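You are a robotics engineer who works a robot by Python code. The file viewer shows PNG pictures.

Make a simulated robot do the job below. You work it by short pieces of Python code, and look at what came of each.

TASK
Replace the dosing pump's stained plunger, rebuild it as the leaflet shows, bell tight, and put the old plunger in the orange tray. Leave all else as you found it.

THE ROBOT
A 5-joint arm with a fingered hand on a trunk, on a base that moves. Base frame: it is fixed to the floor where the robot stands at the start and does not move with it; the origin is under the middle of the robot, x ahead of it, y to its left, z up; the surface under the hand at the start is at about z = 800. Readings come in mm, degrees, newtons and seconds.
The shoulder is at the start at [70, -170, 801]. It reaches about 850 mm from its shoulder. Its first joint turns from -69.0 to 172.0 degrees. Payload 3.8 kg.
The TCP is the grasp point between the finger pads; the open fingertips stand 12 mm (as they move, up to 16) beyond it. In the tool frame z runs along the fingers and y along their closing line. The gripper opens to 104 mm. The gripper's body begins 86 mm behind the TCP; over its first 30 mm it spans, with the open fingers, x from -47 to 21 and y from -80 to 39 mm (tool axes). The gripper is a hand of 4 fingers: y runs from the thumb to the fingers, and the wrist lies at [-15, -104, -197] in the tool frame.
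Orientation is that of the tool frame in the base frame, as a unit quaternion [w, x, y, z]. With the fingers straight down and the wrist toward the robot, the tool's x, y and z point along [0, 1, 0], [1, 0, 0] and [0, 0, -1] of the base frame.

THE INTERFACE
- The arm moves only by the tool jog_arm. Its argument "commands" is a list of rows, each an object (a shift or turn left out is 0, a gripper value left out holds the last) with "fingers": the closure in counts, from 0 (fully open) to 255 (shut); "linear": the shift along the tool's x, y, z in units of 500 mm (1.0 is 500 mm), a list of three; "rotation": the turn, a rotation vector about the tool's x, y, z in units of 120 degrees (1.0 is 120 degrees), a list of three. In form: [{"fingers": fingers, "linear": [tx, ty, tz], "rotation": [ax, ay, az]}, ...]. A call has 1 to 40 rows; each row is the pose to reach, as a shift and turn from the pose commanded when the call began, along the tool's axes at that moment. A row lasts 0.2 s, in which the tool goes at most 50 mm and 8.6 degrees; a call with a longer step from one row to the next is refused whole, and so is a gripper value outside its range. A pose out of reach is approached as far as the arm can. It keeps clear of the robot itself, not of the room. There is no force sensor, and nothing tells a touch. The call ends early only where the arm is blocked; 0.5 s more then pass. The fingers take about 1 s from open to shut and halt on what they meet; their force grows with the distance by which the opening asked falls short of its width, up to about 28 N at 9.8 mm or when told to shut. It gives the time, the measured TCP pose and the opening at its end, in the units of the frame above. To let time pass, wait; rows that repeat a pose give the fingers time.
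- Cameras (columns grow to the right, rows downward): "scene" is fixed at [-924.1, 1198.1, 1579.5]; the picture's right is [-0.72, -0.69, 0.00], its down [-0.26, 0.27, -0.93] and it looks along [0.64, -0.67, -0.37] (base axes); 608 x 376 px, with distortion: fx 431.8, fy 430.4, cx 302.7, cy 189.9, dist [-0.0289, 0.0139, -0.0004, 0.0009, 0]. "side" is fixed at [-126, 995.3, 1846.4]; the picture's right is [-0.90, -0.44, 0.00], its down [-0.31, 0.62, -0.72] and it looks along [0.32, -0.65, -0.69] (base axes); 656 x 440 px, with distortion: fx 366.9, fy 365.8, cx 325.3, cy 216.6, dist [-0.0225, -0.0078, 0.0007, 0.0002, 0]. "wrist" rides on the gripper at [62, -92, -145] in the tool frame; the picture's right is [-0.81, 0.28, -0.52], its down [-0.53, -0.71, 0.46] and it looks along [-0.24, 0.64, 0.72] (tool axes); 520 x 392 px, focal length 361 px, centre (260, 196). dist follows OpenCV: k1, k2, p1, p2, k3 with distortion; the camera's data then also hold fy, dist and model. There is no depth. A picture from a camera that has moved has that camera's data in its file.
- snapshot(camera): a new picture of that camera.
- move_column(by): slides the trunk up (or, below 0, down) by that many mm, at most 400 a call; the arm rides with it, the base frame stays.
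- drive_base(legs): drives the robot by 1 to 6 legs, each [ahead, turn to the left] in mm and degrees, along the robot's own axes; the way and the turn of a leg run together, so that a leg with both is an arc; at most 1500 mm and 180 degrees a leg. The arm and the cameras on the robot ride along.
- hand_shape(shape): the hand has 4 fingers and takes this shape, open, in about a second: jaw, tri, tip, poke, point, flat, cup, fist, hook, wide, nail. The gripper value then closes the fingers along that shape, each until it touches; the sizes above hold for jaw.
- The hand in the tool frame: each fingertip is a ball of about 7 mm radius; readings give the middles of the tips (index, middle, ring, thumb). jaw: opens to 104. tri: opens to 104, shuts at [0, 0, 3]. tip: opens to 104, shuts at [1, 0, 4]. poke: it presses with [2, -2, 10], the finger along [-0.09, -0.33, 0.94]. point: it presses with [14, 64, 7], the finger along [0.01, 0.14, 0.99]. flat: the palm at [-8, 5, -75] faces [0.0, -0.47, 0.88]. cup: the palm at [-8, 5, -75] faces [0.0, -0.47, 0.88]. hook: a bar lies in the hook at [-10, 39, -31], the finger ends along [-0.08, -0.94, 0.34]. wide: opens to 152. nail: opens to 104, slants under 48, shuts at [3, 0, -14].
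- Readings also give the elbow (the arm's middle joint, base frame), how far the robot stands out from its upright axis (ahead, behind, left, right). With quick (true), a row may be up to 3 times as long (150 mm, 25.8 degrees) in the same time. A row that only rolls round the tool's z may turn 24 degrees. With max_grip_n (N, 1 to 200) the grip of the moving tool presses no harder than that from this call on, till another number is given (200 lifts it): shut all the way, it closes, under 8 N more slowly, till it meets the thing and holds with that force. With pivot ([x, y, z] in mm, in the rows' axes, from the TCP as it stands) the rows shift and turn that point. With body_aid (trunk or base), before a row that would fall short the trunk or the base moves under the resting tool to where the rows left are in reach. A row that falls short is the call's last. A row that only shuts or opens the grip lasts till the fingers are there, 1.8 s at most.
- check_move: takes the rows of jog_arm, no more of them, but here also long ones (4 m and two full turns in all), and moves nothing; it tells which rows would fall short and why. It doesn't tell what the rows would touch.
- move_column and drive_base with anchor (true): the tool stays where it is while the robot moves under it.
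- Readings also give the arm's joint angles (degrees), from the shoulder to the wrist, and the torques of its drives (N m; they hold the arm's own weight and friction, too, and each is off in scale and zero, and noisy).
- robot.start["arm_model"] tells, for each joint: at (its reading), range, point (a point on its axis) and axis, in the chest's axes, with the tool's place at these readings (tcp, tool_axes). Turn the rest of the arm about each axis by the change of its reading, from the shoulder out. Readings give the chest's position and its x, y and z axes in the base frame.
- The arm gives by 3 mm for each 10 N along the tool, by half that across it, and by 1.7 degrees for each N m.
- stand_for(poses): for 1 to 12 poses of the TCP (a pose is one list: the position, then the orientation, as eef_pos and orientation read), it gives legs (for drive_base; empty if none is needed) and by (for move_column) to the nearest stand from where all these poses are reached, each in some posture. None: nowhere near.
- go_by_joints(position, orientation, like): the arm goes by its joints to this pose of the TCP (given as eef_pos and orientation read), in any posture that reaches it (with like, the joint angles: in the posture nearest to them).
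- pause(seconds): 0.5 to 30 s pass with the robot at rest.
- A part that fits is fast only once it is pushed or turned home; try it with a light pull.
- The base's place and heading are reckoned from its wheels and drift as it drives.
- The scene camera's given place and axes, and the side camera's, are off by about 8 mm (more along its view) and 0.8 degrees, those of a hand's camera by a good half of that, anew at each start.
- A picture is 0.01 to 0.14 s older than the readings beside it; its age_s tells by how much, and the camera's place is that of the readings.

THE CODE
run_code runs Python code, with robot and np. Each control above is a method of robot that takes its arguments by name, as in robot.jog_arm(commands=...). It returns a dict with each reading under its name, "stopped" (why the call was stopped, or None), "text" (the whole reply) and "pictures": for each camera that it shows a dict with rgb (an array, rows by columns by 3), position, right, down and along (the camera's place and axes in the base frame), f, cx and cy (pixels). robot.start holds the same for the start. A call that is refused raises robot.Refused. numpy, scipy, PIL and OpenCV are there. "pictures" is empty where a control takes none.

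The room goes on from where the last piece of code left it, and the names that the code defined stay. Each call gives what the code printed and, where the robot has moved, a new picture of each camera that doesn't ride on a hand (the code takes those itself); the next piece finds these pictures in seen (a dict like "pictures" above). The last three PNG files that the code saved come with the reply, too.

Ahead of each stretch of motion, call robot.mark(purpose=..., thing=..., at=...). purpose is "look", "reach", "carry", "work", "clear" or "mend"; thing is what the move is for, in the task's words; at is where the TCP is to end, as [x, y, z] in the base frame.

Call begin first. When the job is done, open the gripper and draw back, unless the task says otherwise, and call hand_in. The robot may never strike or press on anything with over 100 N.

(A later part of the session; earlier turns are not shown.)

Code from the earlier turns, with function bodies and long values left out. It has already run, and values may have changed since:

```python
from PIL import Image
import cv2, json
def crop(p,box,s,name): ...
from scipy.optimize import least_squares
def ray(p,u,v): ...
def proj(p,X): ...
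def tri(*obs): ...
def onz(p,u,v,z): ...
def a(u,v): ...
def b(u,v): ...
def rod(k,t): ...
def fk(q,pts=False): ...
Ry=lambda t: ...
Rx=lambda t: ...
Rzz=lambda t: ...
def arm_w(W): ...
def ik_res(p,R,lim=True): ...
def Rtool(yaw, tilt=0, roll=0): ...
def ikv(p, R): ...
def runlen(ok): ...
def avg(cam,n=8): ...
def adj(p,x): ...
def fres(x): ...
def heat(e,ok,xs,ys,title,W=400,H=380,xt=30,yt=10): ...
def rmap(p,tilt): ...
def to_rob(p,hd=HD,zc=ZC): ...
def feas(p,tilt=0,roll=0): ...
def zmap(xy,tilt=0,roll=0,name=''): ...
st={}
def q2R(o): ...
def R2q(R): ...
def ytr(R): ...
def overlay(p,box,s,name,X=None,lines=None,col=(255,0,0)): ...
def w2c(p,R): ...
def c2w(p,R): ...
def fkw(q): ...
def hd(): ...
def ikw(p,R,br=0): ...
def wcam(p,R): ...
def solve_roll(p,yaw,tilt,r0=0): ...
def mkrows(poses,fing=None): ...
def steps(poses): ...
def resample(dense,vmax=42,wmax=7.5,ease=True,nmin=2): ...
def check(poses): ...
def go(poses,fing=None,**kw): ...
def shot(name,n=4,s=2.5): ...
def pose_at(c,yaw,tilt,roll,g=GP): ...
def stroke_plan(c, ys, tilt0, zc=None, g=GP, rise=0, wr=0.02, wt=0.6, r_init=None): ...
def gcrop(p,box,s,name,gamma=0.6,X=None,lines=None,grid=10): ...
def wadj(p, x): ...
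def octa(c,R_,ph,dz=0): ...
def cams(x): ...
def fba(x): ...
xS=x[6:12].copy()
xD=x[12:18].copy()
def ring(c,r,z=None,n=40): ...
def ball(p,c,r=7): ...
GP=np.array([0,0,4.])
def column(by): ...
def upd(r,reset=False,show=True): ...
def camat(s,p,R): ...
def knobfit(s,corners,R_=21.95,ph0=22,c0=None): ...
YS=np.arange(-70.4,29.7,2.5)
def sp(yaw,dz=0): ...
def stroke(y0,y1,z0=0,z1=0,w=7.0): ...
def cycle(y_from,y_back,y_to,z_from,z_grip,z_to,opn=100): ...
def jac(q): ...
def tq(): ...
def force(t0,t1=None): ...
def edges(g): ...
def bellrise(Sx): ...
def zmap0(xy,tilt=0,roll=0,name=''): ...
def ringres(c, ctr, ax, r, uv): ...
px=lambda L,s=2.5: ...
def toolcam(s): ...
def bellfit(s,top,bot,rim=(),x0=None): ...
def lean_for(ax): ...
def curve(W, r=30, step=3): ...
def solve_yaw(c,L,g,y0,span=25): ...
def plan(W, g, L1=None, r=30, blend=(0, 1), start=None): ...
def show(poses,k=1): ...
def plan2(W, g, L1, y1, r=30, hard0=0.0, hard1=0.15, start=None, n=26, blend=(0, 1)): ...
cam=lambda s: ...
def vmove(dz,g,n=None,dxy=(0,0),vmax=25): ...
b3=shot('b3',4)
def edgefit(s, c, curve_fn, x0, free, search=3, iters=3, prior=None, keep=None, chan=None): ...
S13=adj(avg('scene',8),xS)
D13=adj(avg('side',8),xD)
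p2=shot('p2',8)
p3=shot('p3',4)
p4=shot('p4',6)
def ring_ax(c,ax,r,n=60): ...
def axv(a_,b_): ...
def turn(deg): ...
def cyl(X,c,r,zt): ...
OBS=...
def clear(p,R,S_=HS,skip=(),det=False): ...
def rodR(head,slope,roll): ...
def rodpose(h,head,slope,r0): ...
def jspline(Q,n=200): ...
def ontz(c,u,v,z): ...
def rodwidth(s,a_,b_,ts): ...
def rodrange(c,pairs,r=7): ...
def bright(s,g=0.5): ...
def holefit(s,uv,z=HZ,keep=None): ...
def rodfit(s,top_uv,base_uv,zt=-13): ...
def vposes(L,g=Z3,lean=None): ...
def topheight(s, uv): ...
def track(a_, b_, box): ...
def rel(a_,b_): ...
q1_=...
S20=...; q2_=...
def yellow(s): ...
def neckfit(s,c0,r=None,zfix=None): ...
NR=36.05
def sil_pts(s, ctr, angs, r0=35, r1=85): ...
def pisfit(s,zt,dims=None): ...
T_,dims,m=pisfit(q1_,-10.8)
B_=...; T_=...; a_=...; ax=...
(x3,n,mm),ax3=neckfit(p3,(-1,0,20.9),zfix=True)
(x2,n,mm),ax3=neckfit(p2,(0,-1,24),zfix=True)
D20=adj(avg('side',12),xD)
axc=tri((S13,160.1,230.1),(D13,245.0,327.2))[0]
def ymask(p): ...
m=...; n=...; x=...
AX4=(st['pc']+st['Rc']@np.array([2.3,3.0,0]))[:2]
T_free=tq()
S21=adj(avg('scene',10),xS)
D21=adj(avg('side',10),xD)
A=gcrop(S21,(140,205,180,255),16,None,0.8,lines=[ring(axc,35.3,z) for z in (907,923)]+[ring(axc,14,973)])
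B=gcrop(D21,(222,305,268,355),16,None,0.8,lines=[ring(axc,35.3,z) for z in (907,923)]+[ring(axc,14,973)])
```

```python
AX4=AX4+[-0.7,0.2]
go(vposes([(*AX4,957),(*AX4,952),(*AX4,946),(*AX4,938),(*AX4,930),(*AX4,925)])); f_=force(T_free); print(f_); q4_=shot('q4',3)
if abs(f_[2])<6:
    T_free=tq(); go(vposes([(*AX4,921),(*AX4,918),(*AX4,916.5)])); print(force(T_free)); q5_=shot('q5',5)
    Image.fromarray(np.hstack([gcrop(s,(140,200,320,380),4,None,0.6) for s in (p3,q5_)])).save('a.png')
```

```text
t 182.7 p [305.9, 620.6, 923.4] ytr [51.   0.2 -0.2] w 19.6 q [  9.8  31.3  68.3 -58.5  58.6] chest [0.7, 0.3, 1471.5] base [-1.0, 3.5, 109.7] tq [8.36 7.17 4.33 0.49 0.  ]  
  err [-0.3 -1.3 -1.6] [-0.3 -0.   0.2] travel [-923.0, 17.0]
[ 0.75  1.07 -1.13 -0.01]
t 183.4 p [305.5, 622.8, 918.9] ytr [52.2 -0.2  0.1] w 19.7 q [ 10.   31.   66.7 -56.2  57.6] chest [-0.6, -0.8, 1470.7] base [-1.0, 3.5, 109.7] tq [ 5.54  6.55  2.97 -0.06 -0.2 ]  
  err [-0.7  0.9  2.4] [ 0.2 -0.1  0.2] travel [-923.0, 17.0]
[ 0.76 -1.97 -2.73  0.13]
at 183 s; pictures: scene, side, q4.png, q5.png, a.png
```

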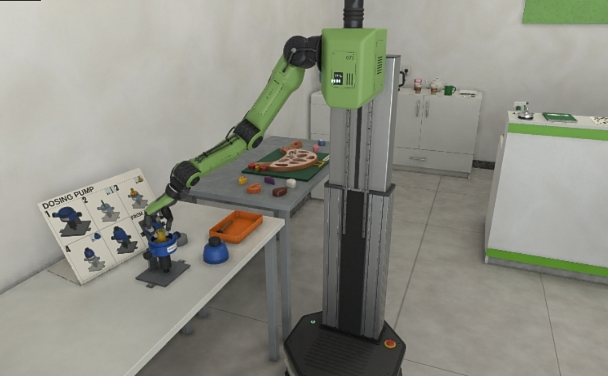

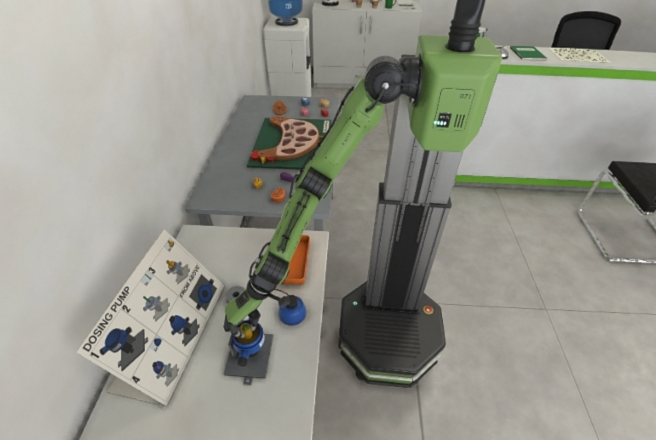

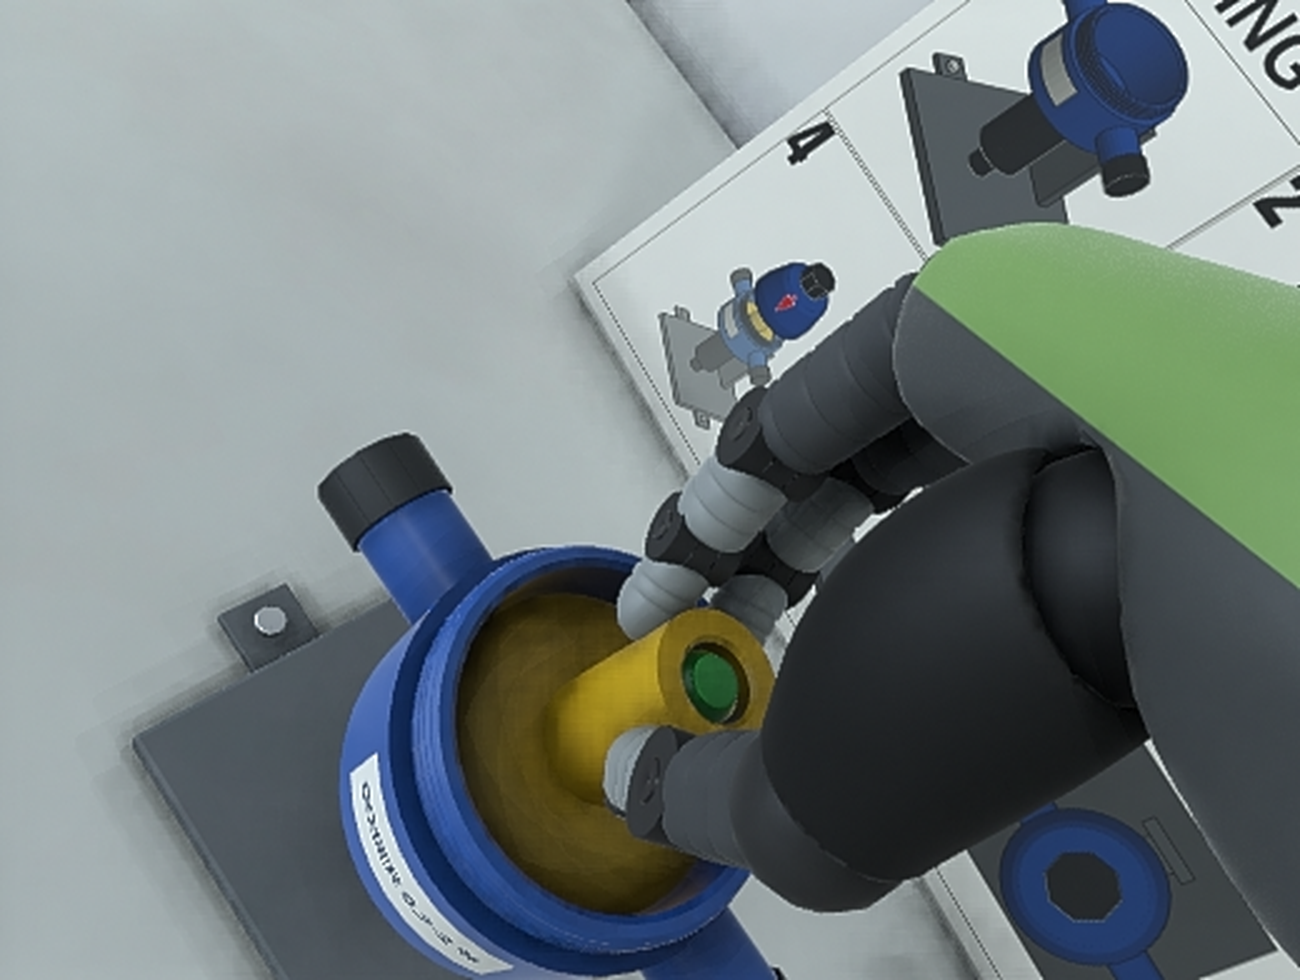

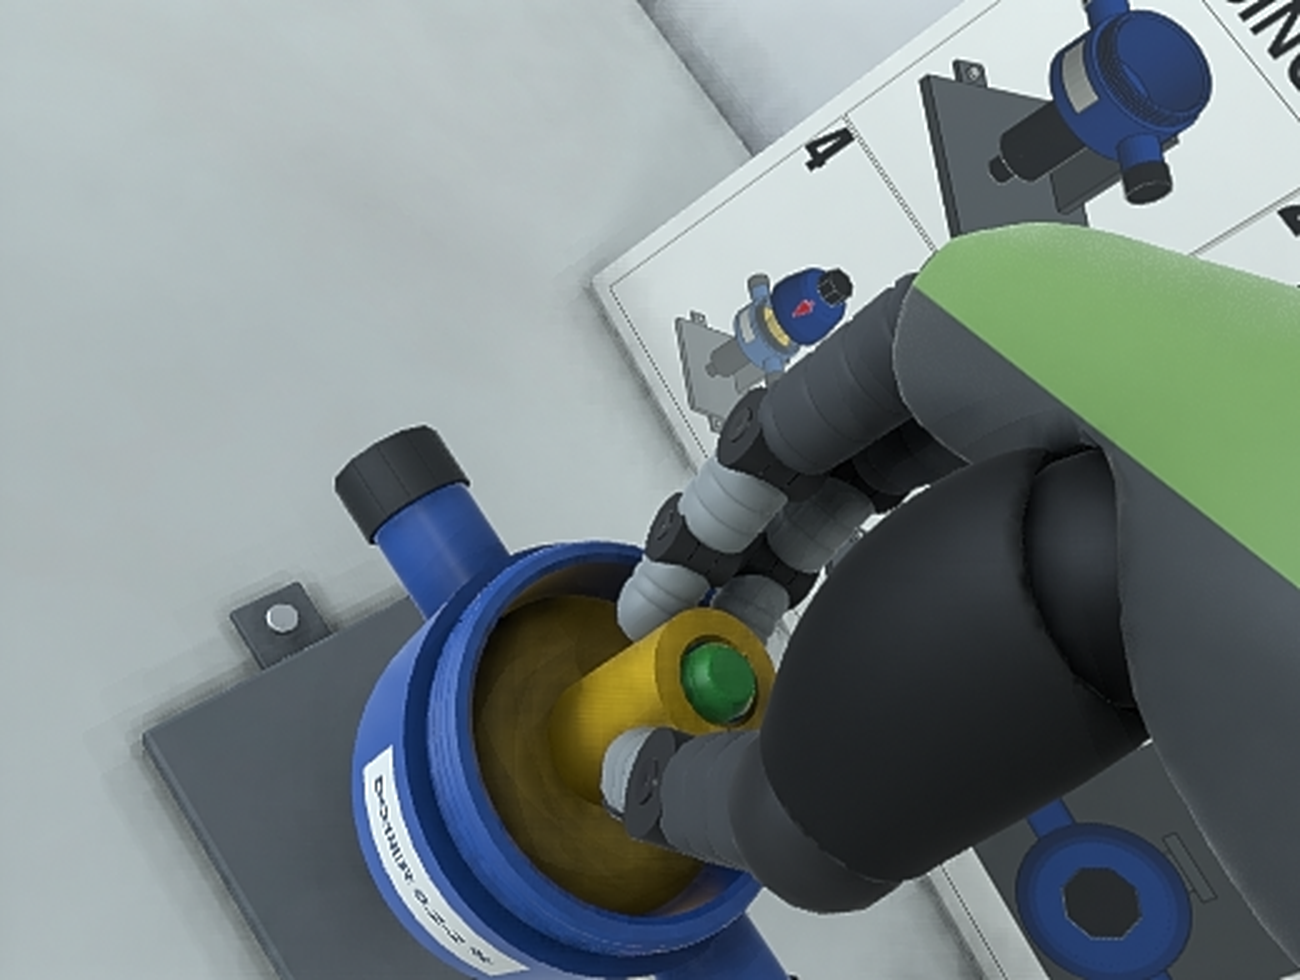

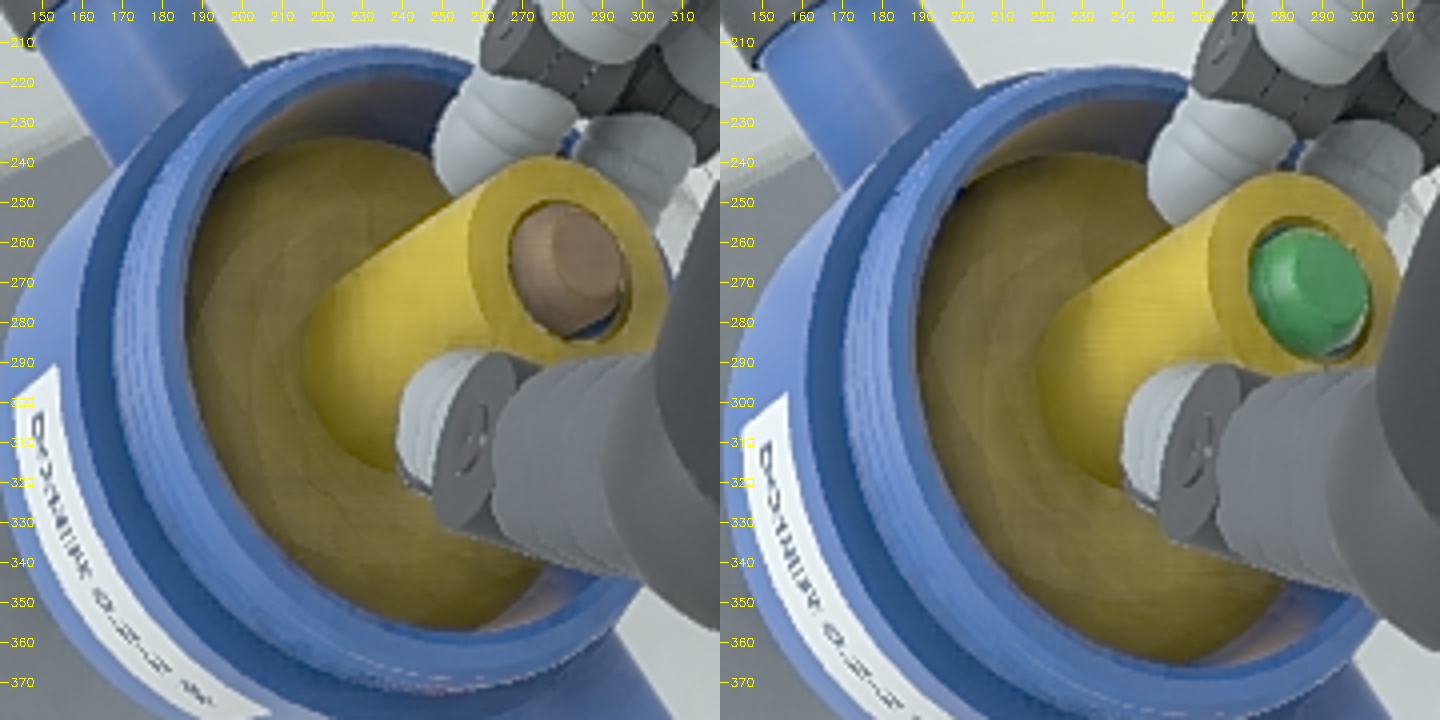

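```python
go(vposes([(*AX4,914.5),(*AX4,913.8)])); print(force(T_free)); q6_=shot('q6',3); print(track(q5_,q6_,(275,250,303,290)),track(q5_,q6_,(170,262,200,325)))
kf=knobfit(q1_,[(48.3,164.3),(67.9,213.5),(36.7,277.5)],ph0=40,c0=np.array([274,438,839.])); print(kf)
kf2=knobfit(b3,[(241.5,230.5),(269.5,221.3),(297.5,238.5),(310.5,270.5),(246,301),(231.5,262.5)],ph0=88,c0=np.array([272,436,839.])); print(kf2)
for t,r_ in ((9,-9),(9,-4),(9,0),(7,-4),(6,0)):
    print(t,r_,round(solve_yaw((274,436,831),Rtool(0,t,r_),GP,66,40),1))
```

```text
t 184.1 p [305.9, 623.0, 918.3] ytr [52.4 -0.2  0.2] w 19.9 q [ 10.1  31.   66.4 -55.8  57.4] chest [-1.0, -1.4, 1470.5] base [-1.0, 3.5, 109.7] tq [ 5.3   4.72  2.15 -0.17 -0.17]  
  err [-0.3  1.1  4.5] [0.3 0.  0.1] travel [-923.0, 17.0]
[-0.22 -1.57 -6.18  0.08]
[0.9721985 0.2336731] [0.5821991  0.49645996]
(array([268.9, 422. , 861.3,  51. ]), array([ 97.7, -56.4, -42.2]), 3.3)
(array([269.7, 437.4, 839.8,  95.4]), array([ 2.1, -2.2, -6.2]), 0.9)
9 -9 72.5
9 -4 59.0
9 0 50.5
7 -4 67.2
6 0 63.2
at 184 s; pictures: scene, side, q6.png
```

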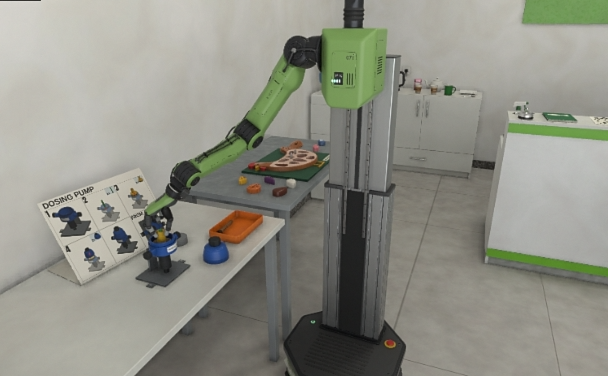

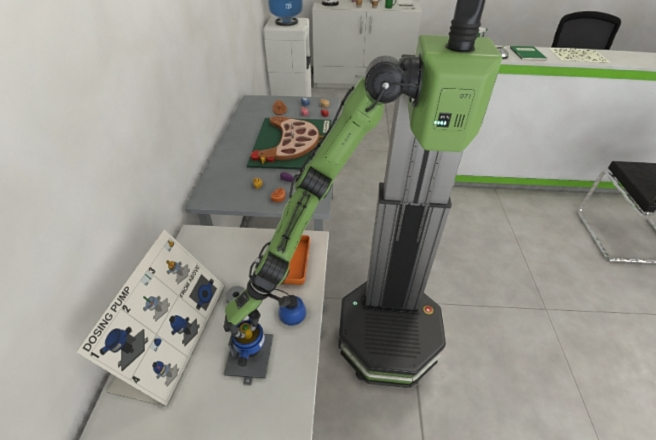

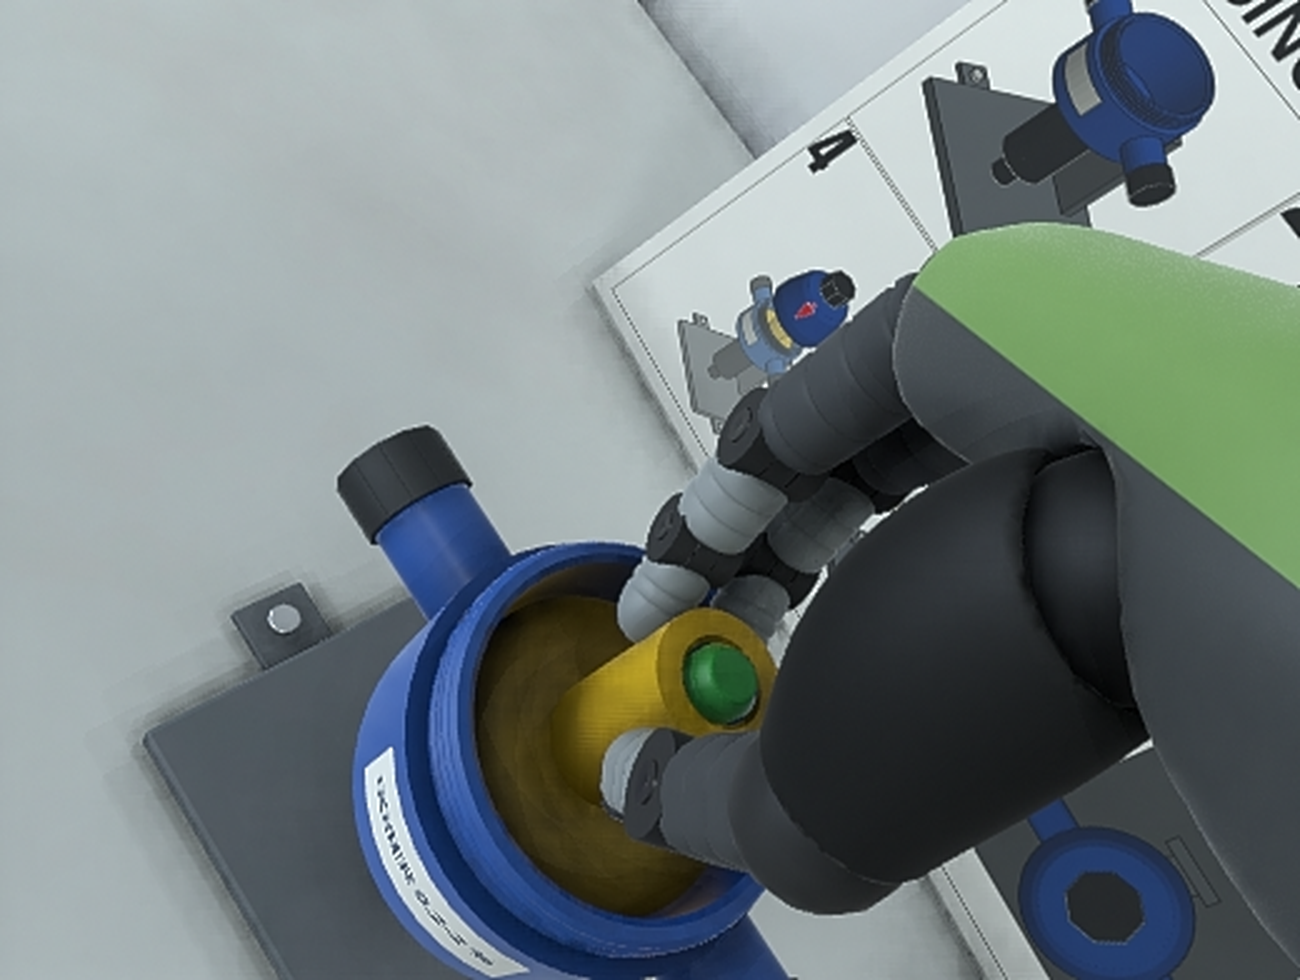

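```python
seat=vposes([(*AX4,919.5)])[0]; LK=Rtool(0,9,-9); cK=np.array([272.0,438.0,832.5])
dense=plan2([(*AX4,968),(288,520,975),(cK[0],cK[1],900),cK],GP,LK,72,r=[26,45,40],hard0=0.1,hard1=0.15,n=34,start=seat,blend=(.15,.8))
mv=resample(dense,vmax=34,wmax=7); poses=[seat,seat]+mv; OBS['rod']=((305.5,619),14,932); OBS.pop('piston'); OBS.pop('stem')
print([(p.round().tolist(),clear(p,R,skip=('knob',))) for p,R in mv]); c=check(poses); print(c)
if c.startswith('every'):
    robot.mark(purpose='reach',thing='bell',at=cK.round().tolist())
    go(poses,[255,130]+[120]*2+[90]*(len(mv)-2)); k1=shot('k1',6); print(st['r']['fingertips']); S22=adj(avg('scene',10),xS)
    Image.fromarray(np.hstack([gcrop(s,(148,220,176,250),20,None,0.8) for s in (S13,S22)])).save('b.png')
    gcrop(k1,(170,190,330,360),5,'a.png',0.55)
```

```text
max e 0.0 max lean 1.4 ok True yaw [51.5 72.7]
[([306.0, 622.0, 931.0], (-11.3, 'rod')), ([306.0, 621.0, 955.0], (11.5, 'rod')), ([302.0, 599.0, 974.0], (30.4, 'rod')), ([296.0, 568.0, 976.0], (34.9, 'rod')), ([291.0, 536.0, 974.0], (52.7, 'rod')), ([285.0, 507.0, 963.0], (62.6, 'pump')), ([280.0, 482.0, 944.0], (59.2, 'port')), ([276.0, 462.0, 925.0], (62.0, 'port')), ([274.0, 449.0, 907.0], (53.4, 'port')), ([272.0, 442.0, 888.0], (46.6, 'port')), ([272.0, 439.0, 867.0], (30.8, 'bell')), ([272.0, 439.0, 847.0], (11.2, 'bell')), ([272.0, 439.0, 836.0], (0.2, 'bell'))]
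every row is in reach
t 188.5 p [272.7, 437.3, 836.3] ytr [72.9  9.4 -9.3] w 63.9 q [-15.2  26.5  84.4 -53.3  43.6] chest [0.7, -0.5, 1470.3] base [-1.0, 3.5, 109.7] tq [2.62 5.35 3.99 0.36 0.01]  
  err [ 1.1 -1.5 -0.1] [-0.5 -0.2  0.3] travel [-923.0, 17.0]
[[8.3, 40.4, 4.1], [-9.8, 41.2, 3.6], [-25.2, -7.3, -54.9], [-0.4, -40.9, 2.5]]
at 188 s; pictures: scene, side, k1.png, b.png, a.png
```

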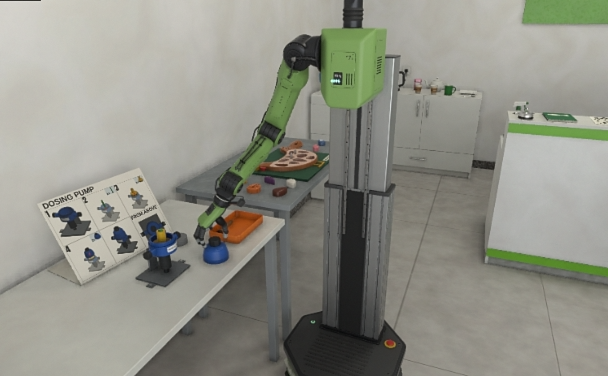

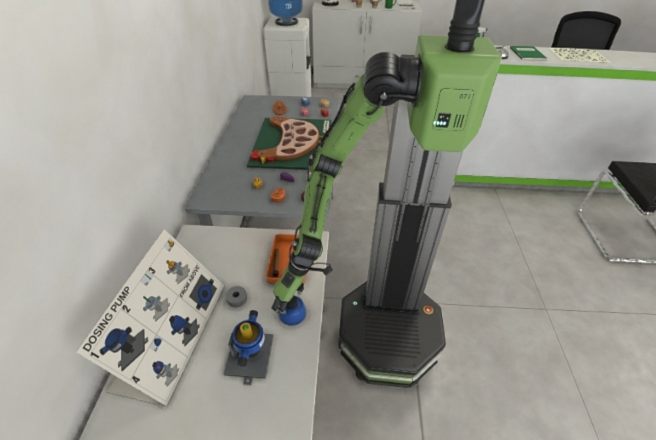

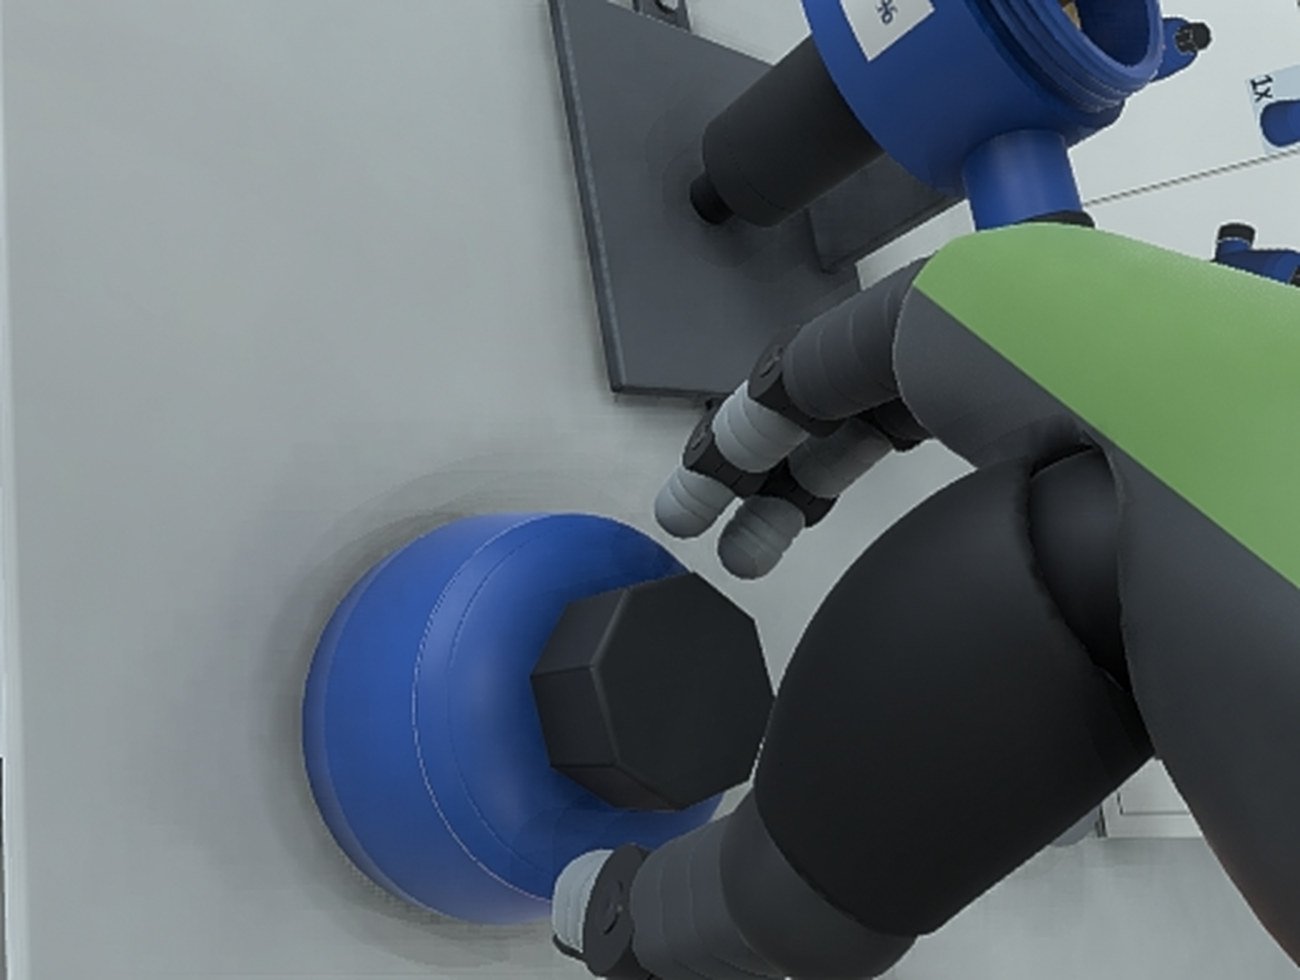

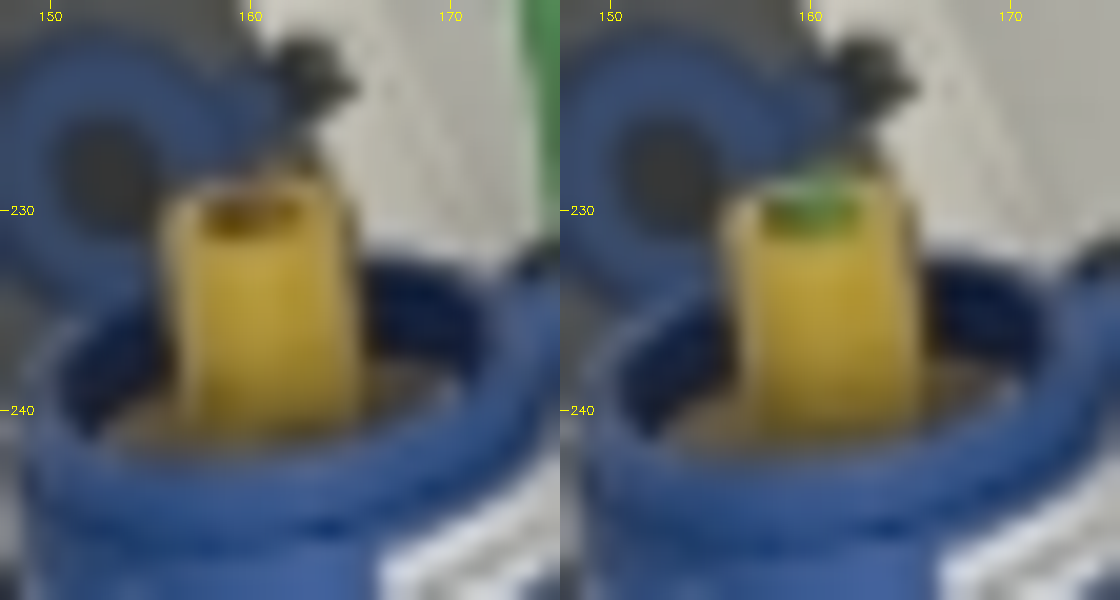

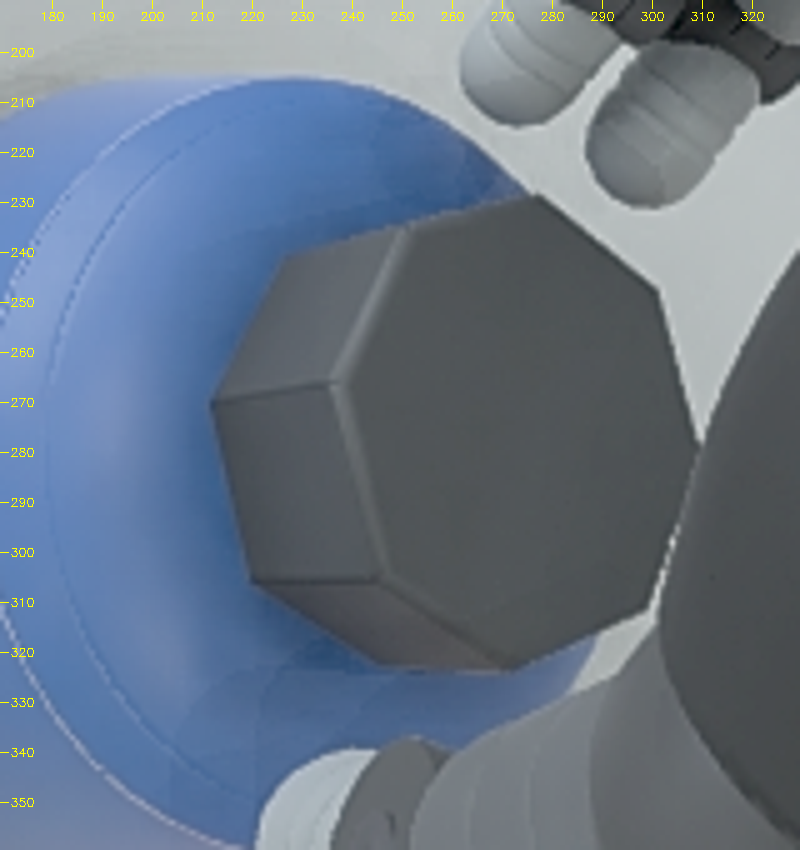

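```python
Sx=adj(avg('scene',8),xS); Dx=adj(avg('side',8),xD)
gcrop(Sx,(100,150,260,310),6,'s_now.png'); 
print(proj(Dx,np.array([[306,620,900],[272,438,830]])))
gcrop(Dx,(100,130,300,300),5,'d_now.png'); _=shot('k1b')
```

```text
[[247.30980705 331.26563081]
 [291.27720356 300.3961117 ]]
at 188 s; pictures: s_now.png, d_now.png, k1b.png
```

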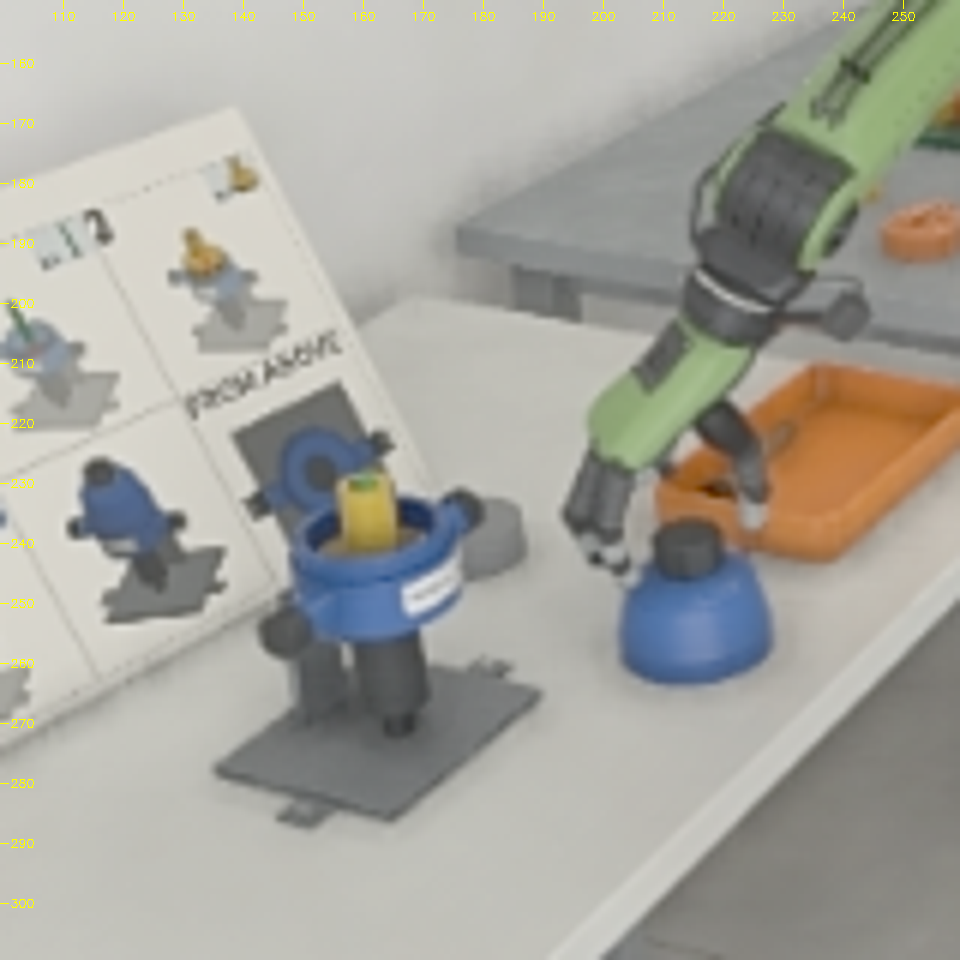

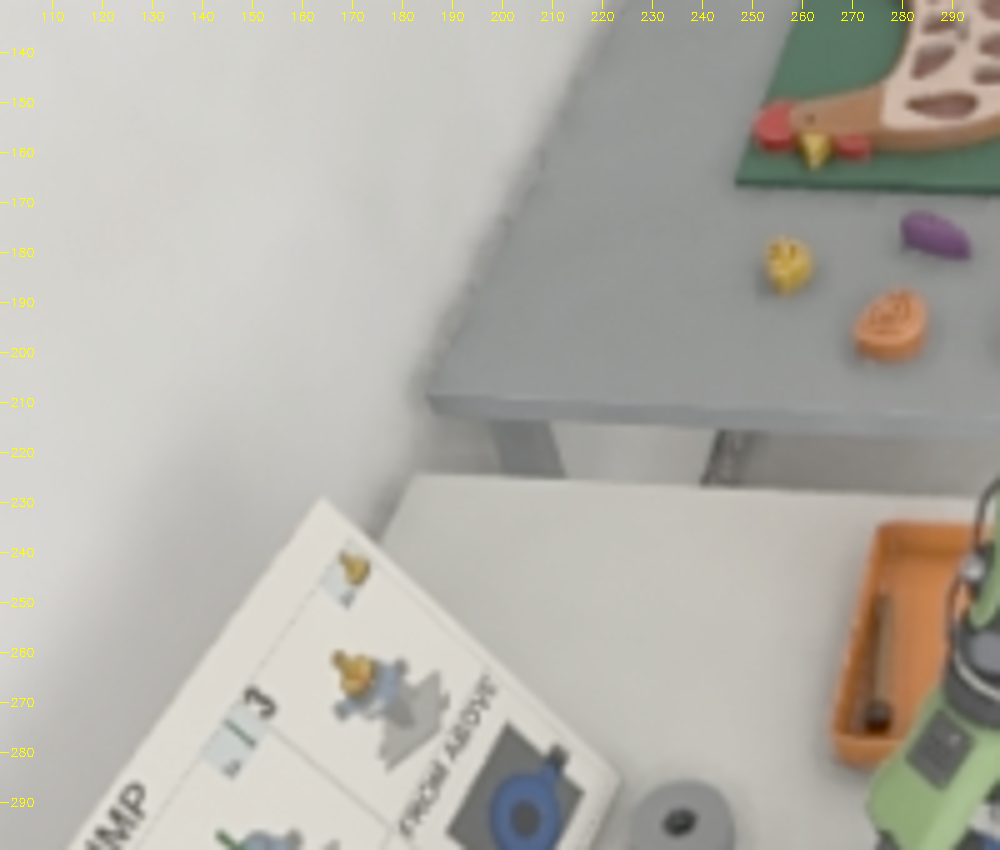

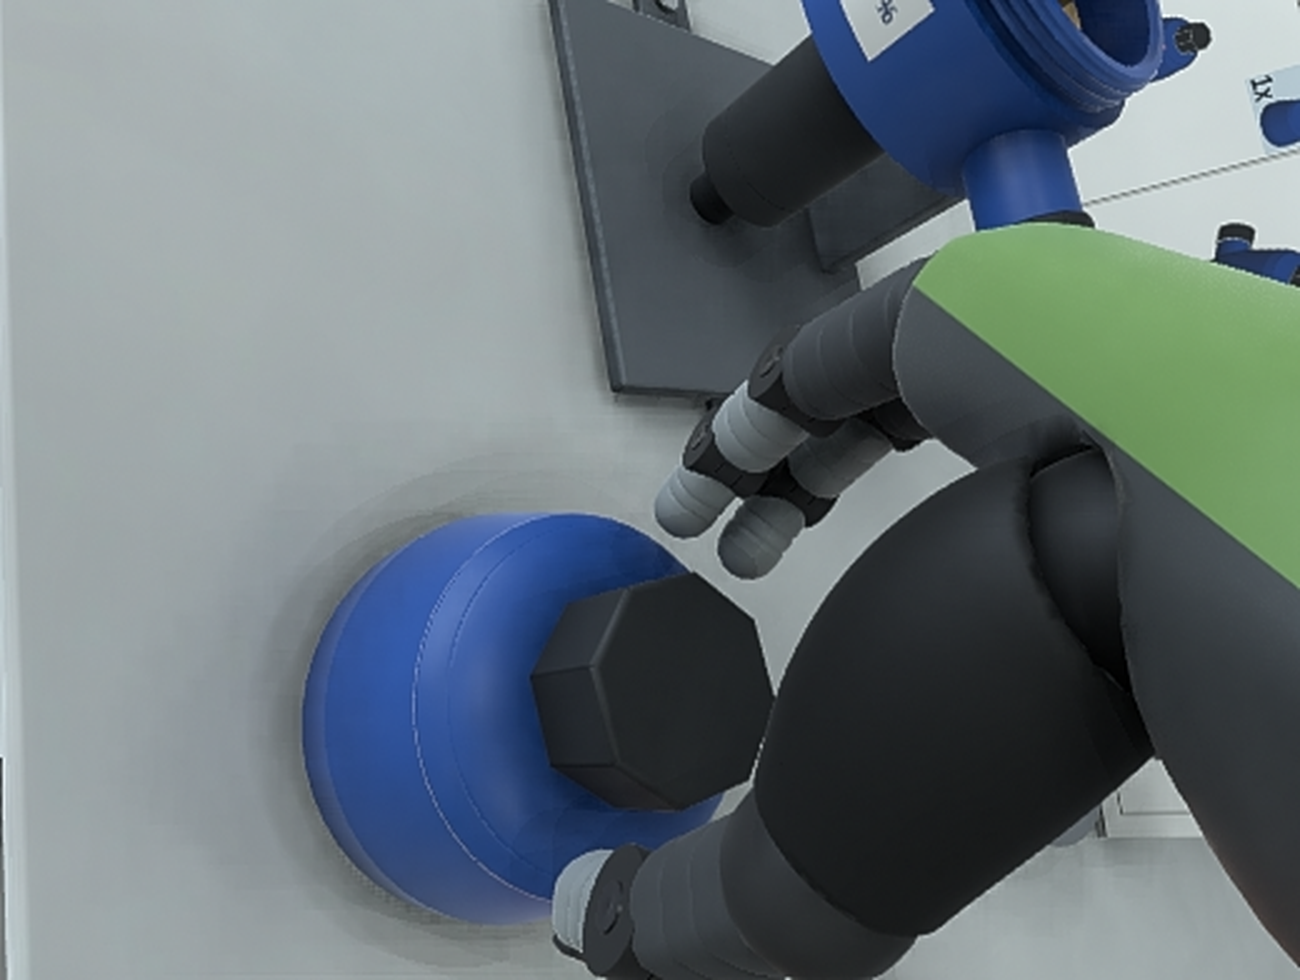

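```python
KC=np.array([307.0,619.5,959.4])
PL,TAB=stroke_plan(KC,YS,9,zc=st['cp'][2]-71)
print(TAB.round(1)[::4])
pe,Re=sp(26,7.5+71); print(pe,ytr(Re))
Le=Rzz(-np.radians(26))@Re
c0=st['pc']+st['Rc']@GP; print(c0)
dB=plan2([c0+[0,0,120],(288,520,1030),KC+[0,0,78.5]],GP,Le,26,r=70,hard0=0.15,hard1=0.1)
PB=resample(dB); PB[-1]=(pe,Re)
print(len(PB),check(PB))
for p,R in PB:
    g=p+R@GP; ax=R@(LK.T@[0,0,-1.]); rim=g+ax*70
    th=np.linspace(0,2*np.pi,36); e1=np.cross(ax,[1,0,0]); e1/=np.linalg.norm(e1); e2=np.cross(ax,e1)
    X=rim+46.5*(np.outer(np.cos(th),e1)+np.outer(np.sin(th),e2))
    print(g.round(0),np.round(ytr(R),1),'tiltbell',np.degrees(np.arccos(-ax[2])).round(1),{k:round(float(cyl(X,*OBS[k]).min())) for k in ['pump','port','rod']},clear(p,R,skip=('bell','knob')))
```

```text
[[ -70.4    7.4   10.4    0.    44.4   28.7   39.5 -112.   158.7]
 [ -60.4    6.7    6.1    0.    42.6   29.4   42.8 -112.3  147.1]
 [ -50.4    7.2    4.     0.    39.2   30.    49.  -112.4  137.4]
 [ -40.4    7.9    3.5    0.    35.2   30.6   55.8 -111.6  128.8]
 [ -30.4    8.1    1.3    0.    33.2   31.3   59.1 -110.3  118.9]
 [ -20.4    8.4   -1.7    0.    32.3   31.8   60.6 -108.6  108.3]
 [ -10.4    8.8   -4.2    0.    31.2   32.3   62.3 -106.7   98. ]
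 [  -0.4    9.    -6.    -0.    29.6   32.7   64.6 -104.6   88.5]
 [   9.6    9.    -7.7   -0.    28.1   33.    67.  -102.2   79.1]
 [  19.6    9.    -9.6    0.    26.6   33.3   69.1  -99.8   69.8]
 [  29.6    8.9  -11.7    0.    25.1   33.4   71.3  -97.3   60.5]]
[ 307.21360634  620.45203304 1041.77917587] [ 26.           8.92694541 -10.98258918]
[272.  438.  832.5]
max e 0.15 max lean 4.4 ok True yaw [72.7 23.5]
13 every row is in reach
[272. 438. 844.] [70.2  9.  -9. ] tiltbell 0.0 {'pump': 90, 'port': 64, 'rod': 124} (38.6, 'port')
[272. 438. 865.] [64.9  9.  -9.1] tiltbell 0.1 {'pump': 90, 'port': 64, 'rod': 124} (39.9, 'port')
[272. 438. 890.] [57.9  8.8 -9.3] tiltbell 0.3 {'pump': 90, 'port': 63, 'rod': 124} (52.1, 'port')
[272. 440. 914.] [50.9  8.3 -9.7] tiltbell 1.0 {'pump': 87, 'port': 61, 'rod': 121} (66.2, 'port')
[274. 446. 937.] [ 43.9   7.4 -10.2] tiltbell 2.0 {'pump': 81, 'port': 55, 'rod': 115} (82.6, 'port')
[276. 456. 961.] [ 36.9   6.4 -10.9] tiltbell 3.2 {'pump': 71, 'port': 45, 'rod': 105} (90.4, 'port')
[279. 474. 986.] [ 30.    5.4 -11.5] tiltbell 4.4 {'pump': 55, 'port': 42, 'rod': 87} (101.1, 'port')
[ 285.  502. 1009.] [ 23.2   4.8 -11.8] tiltbell 5.0 {'pump': 45, 'port': 55, 'rod': 59} (105.1, 'rod')
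[ 291.  537. 1025.] [ 17.1   5.4 -11.7] tiltbell 4.5 {'pump': 51, 'port': 72, 'rod': 33} (96.5, 'rod')
[ 298.  574. 1034.] [ 11.3   7.2 -11.5] tiltbell 3.0 {'pump': 60, 'port': 80, 'rod': 30} (92.2, 'rod')
[ 304.  603. 1037.] [ 15.8   8.8 -11. ] tiltbell 2.0 {'pump': 63, 'port': 82, 'rod': 36} (92.2, 'rod')
[ 306.  615. 1038.] [ 21.    9.  -10.9] tiltbell 1.9 {'pump': 64, 'port': 84, 'rod': 43} (93.4, 'rod')
[ 307.  620. 1038.] [ 26.    8.9 -11. ] tiltbell 2.0 {'pump': 64, 'port': 85, 'rod': 45} (94.2, 'rod')
at 188 s; pictures: scene, side
```

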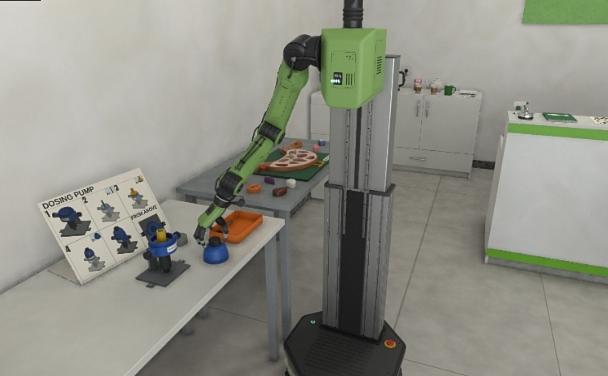

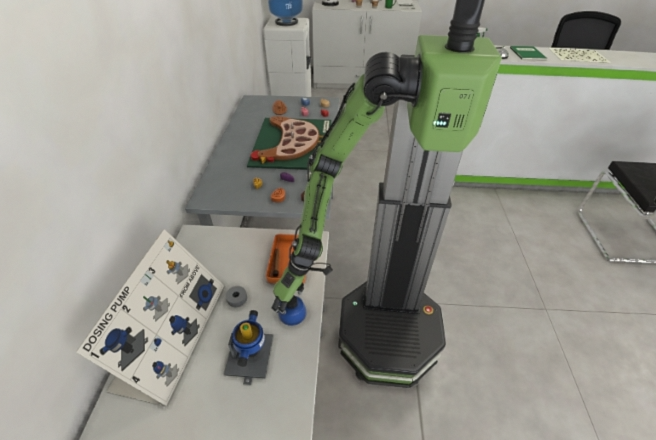

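```python
cE=KC+[0,0,78.5]
yE=solve_yaw(cE,LK,GP,18); print(yE)
dB=plan2([c0+[0,0,125],(289,528,1028),cE],GP,LK,yE,r=70,hard0=0.15,hard1=0.1)
PB=resample(dB)
for p,R in PB:
    g=p+R@GP; ax=R@(LK.T@[0,0,-1.]); rim=g+ax*70
    th=np.linspace(0,2*np.pi,36); e1=np.cross(ax,[1,0,0]); e1/=np.linalg.norm(e1); e2=np.cross(ax,e1)
    X=rim+46.5*(np.outer(np.cos(th),e1)+np.outer(np.sin(th),e2))
    print(g.round(0),np.round(ytr(R),1),'tiltbell',np.degrees(np.arccos(-ax[2])).round(1),{k:round(float(cyl(X,*OBS[k]).min())) for k in ['pump','port','rod']})
ok=check(PB); print(ok)
if 'every row' in ok:
    robot.mark(purpose='reach',thing='bell',at=[round(float(v)) for v in st['pc']])
    r=go([(st['pc'],st['Rc'])],[255],max_grip_n=200); print(r['grip_width'],np.round(r['fingertips'],1))
    _=shot('k2')
```

```text
14.848527296695117
max e 0.31 max lean 4.7 ok True yaw [72.7 11.7]
[272. 438. 844.] [70.2  9.  -9. ] tiltbell 0.0 {'pump': 90, 'port': 64, 'rod': 124}
[272. 438. 864.] [64.9  9.  -9. ] tiltbell 0.0 {'pump': 90, 'port': 64, 'rod': 124}
[272. 438. 889.] [57.8  8.8 -9.1] tiltbell 0.2 {'pump': 90, 'port': 63, 'rod': 124}
[272. 439. 912.] [50.7  8.3 -9.3] tiltbell 0.8 {'pump': 88, 'port': 61, 'rod': 122}
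[273. 444. 934.] [43.6  7.5 -9.7] tiltbell 1.7 {'pump': 83, 'port': 56, 'rod': 117}
[275. 453. 957.] [ 36.6   6.4 -10.1] tiltbell 2.8 {'pump': 73, 'port': 47, 'rod': 107}
[278. 469. 980.] [ 29.6   5.3 -10.4] tiltbell 4.0 {'pump': 57, 'port': 41, 'rod': 90}
[ 283.  496. 1002.] [ 22.6   4.6 -10.5] tiltbell 4.7 {'pump': 43, 'port': 49, 'rod': 64}
[ 289.  530. 1020.] [ 15.7   4.7 -10.1] tiltbell 4.4 {'pump': 47, 'port': 66, 'rod': 34}
[ 296.  562. 1030.] [ 8.8  5.9 -9.6] tiltbell 3.1 {'pump': 56, 'port': 76, 'rod': 27}
[ 302.  595. 1035.] [ 4.   8.2 -9.3] tiltbell 0.8 {'pump': 63, 'port': 80, 'rod': 34}
[ 306.  613. 1037.] [ 9.2  9.  -9. ] tiltbell 0.0 {'pump': 65, 'port': 82, 'rod': 44}
[ 307.  620. 1038.] [11.7  9.2 -8.9] tiltbell 0.2 {'pump': 66, 'port': 84, 'rod': 48}
every row is in reach
t 191.0 p [271.9, 438.0, 836.5] ytr [72.8  9.3 -9.1] w 32.8 q [-15.2  26.6  84.4 -53.1  43.8] chest [0.6, -0.4, 1470.3] base [-1.0, 3.5, 109.7] tq [ 2.79  5.41  3.93  0.15 -0.08]  
  err [ 0.3 -0.8  0.1] [-0.4  0.   0.2] travel [-923.0, 17.0]
32.8 [[  9.1  23.7   3.5]
 [ -9.1  24.1   3.9]
 [-24.8  -5.  -64.8]
 [  0.  -26.5   2.7]]
at 191 s; pictures: scene, side, k2.png
```

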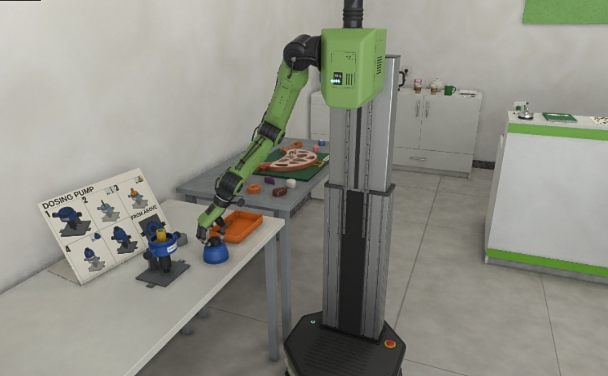

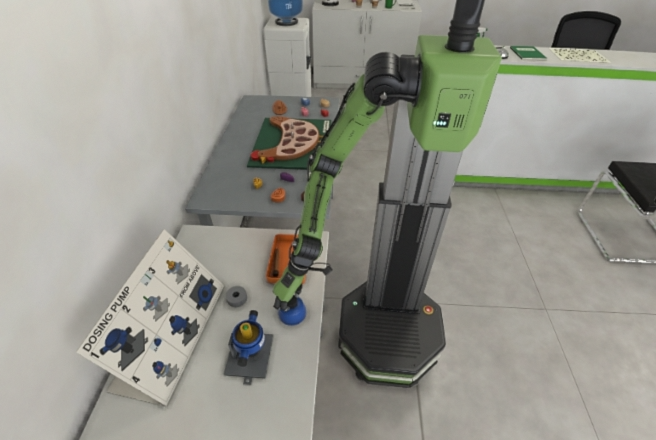

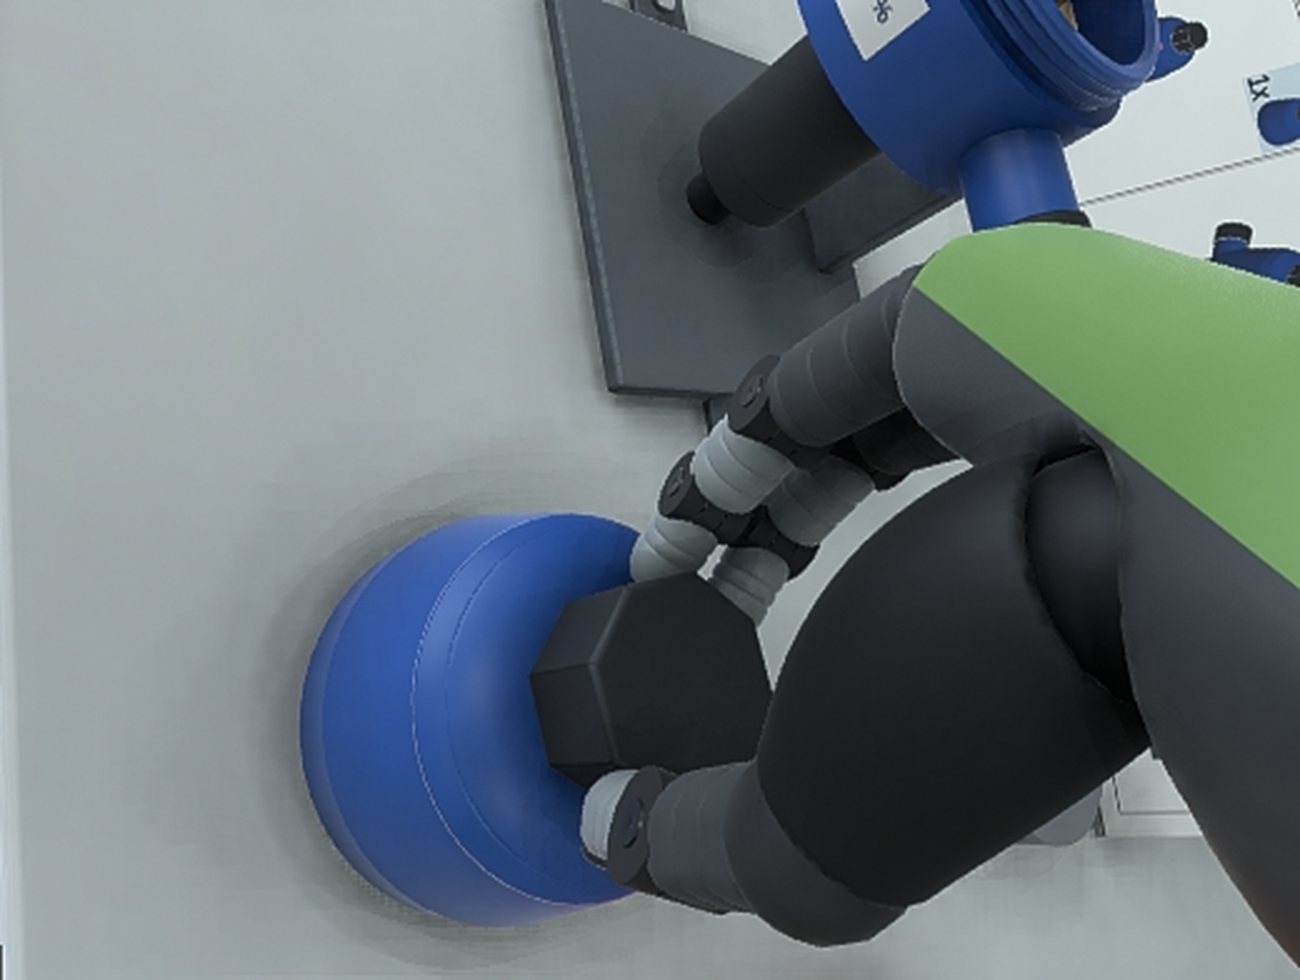

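```python
dB=plan2([c0+[0,0,125],(289,528,1028),cE],GP,LK,yE,r=70,hard0=0.15,hard1=0.01)
PB=resample(dB); RE=Rzz(np.radians(yE))@LK; PB[-1]=(cE-RE@GP,RE)
print([tuple(np.round(ytr(R),1)) for p,R in PB]); print(check(PB))
robot.mark(purpose='carry',thing='bell',at=[307,620,971])
r=go(PB,[255]*len(PB)); print(r['grip_width'],np.round(r['fingertips'],1))
_=shot('k3')
Sx=adj(avg('scene',8),xS); Dx=adj(avg('side',8),xD)
gcrop(Sx,(120,175,205,275),10,'s_now.png'); gcrop(Dx,(205,280,290,370),10,'d_now.png');
```

```text
max e 0.01 max lean 4.7 ok True yaw [72.7 14.7]
[(np.float64(70.1), np.float64(9.0), np.float64(-9.0)), (np.float64(64.6), np.float64(9.0), np.float64(-9.0)), (np.float64(57.3), np.float64(8.8), np.float64(-9.1)), (np.float64(49.9), np.float64(8.2), np.float64(-9.3)), (np.float64(42.6), np.float64(7.4), np.float64(-9.7)), (np.float64(35.3), np.float64(6.3), np.float64(-10.1)), (np.float64(28.1), np.float64(5.2), np.float64(-10.5)), (np.float64(20.8), np.float64(4.7), np.float64(-10.7)), (np.float64(15.7), np.float64(5.1), np.float64(-10.6)), (np.float64(13.9), np.float64(6.6), np.float64(-10.1)), (np.float64(14.3), np.float64(8.2), np.float64(-9.4)), (np.float64(14.8), np.float64(9.0), np.float64(-9.0))]
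every row is in reach
t 194.4 p [307.0, 618.3, 1040.7] ytr [15.   9.1 -8.9] w 32.4 q [  27.3   33.1   69.1 -102.    74. ] chest [0.7, -0.1, 1470.3] base [-1.0, 3.5, 109.7] tq [11.68  7.2   4.33  0.04 -0.11]  
  err [-0.4 -2.  -1.1] [0.1 0.2 0.1] travel [-923.0, 17.0]
32.4 [[  9.1  23.7   3.5]
 [ -8.8  24.8   3.4]
 [-26.3  -5.1 -66.2]
 [ -0.5 -26.2   2.5]]
at 194 s; pictures: scene, side, k3.png, s_now.png, d_now.png
```

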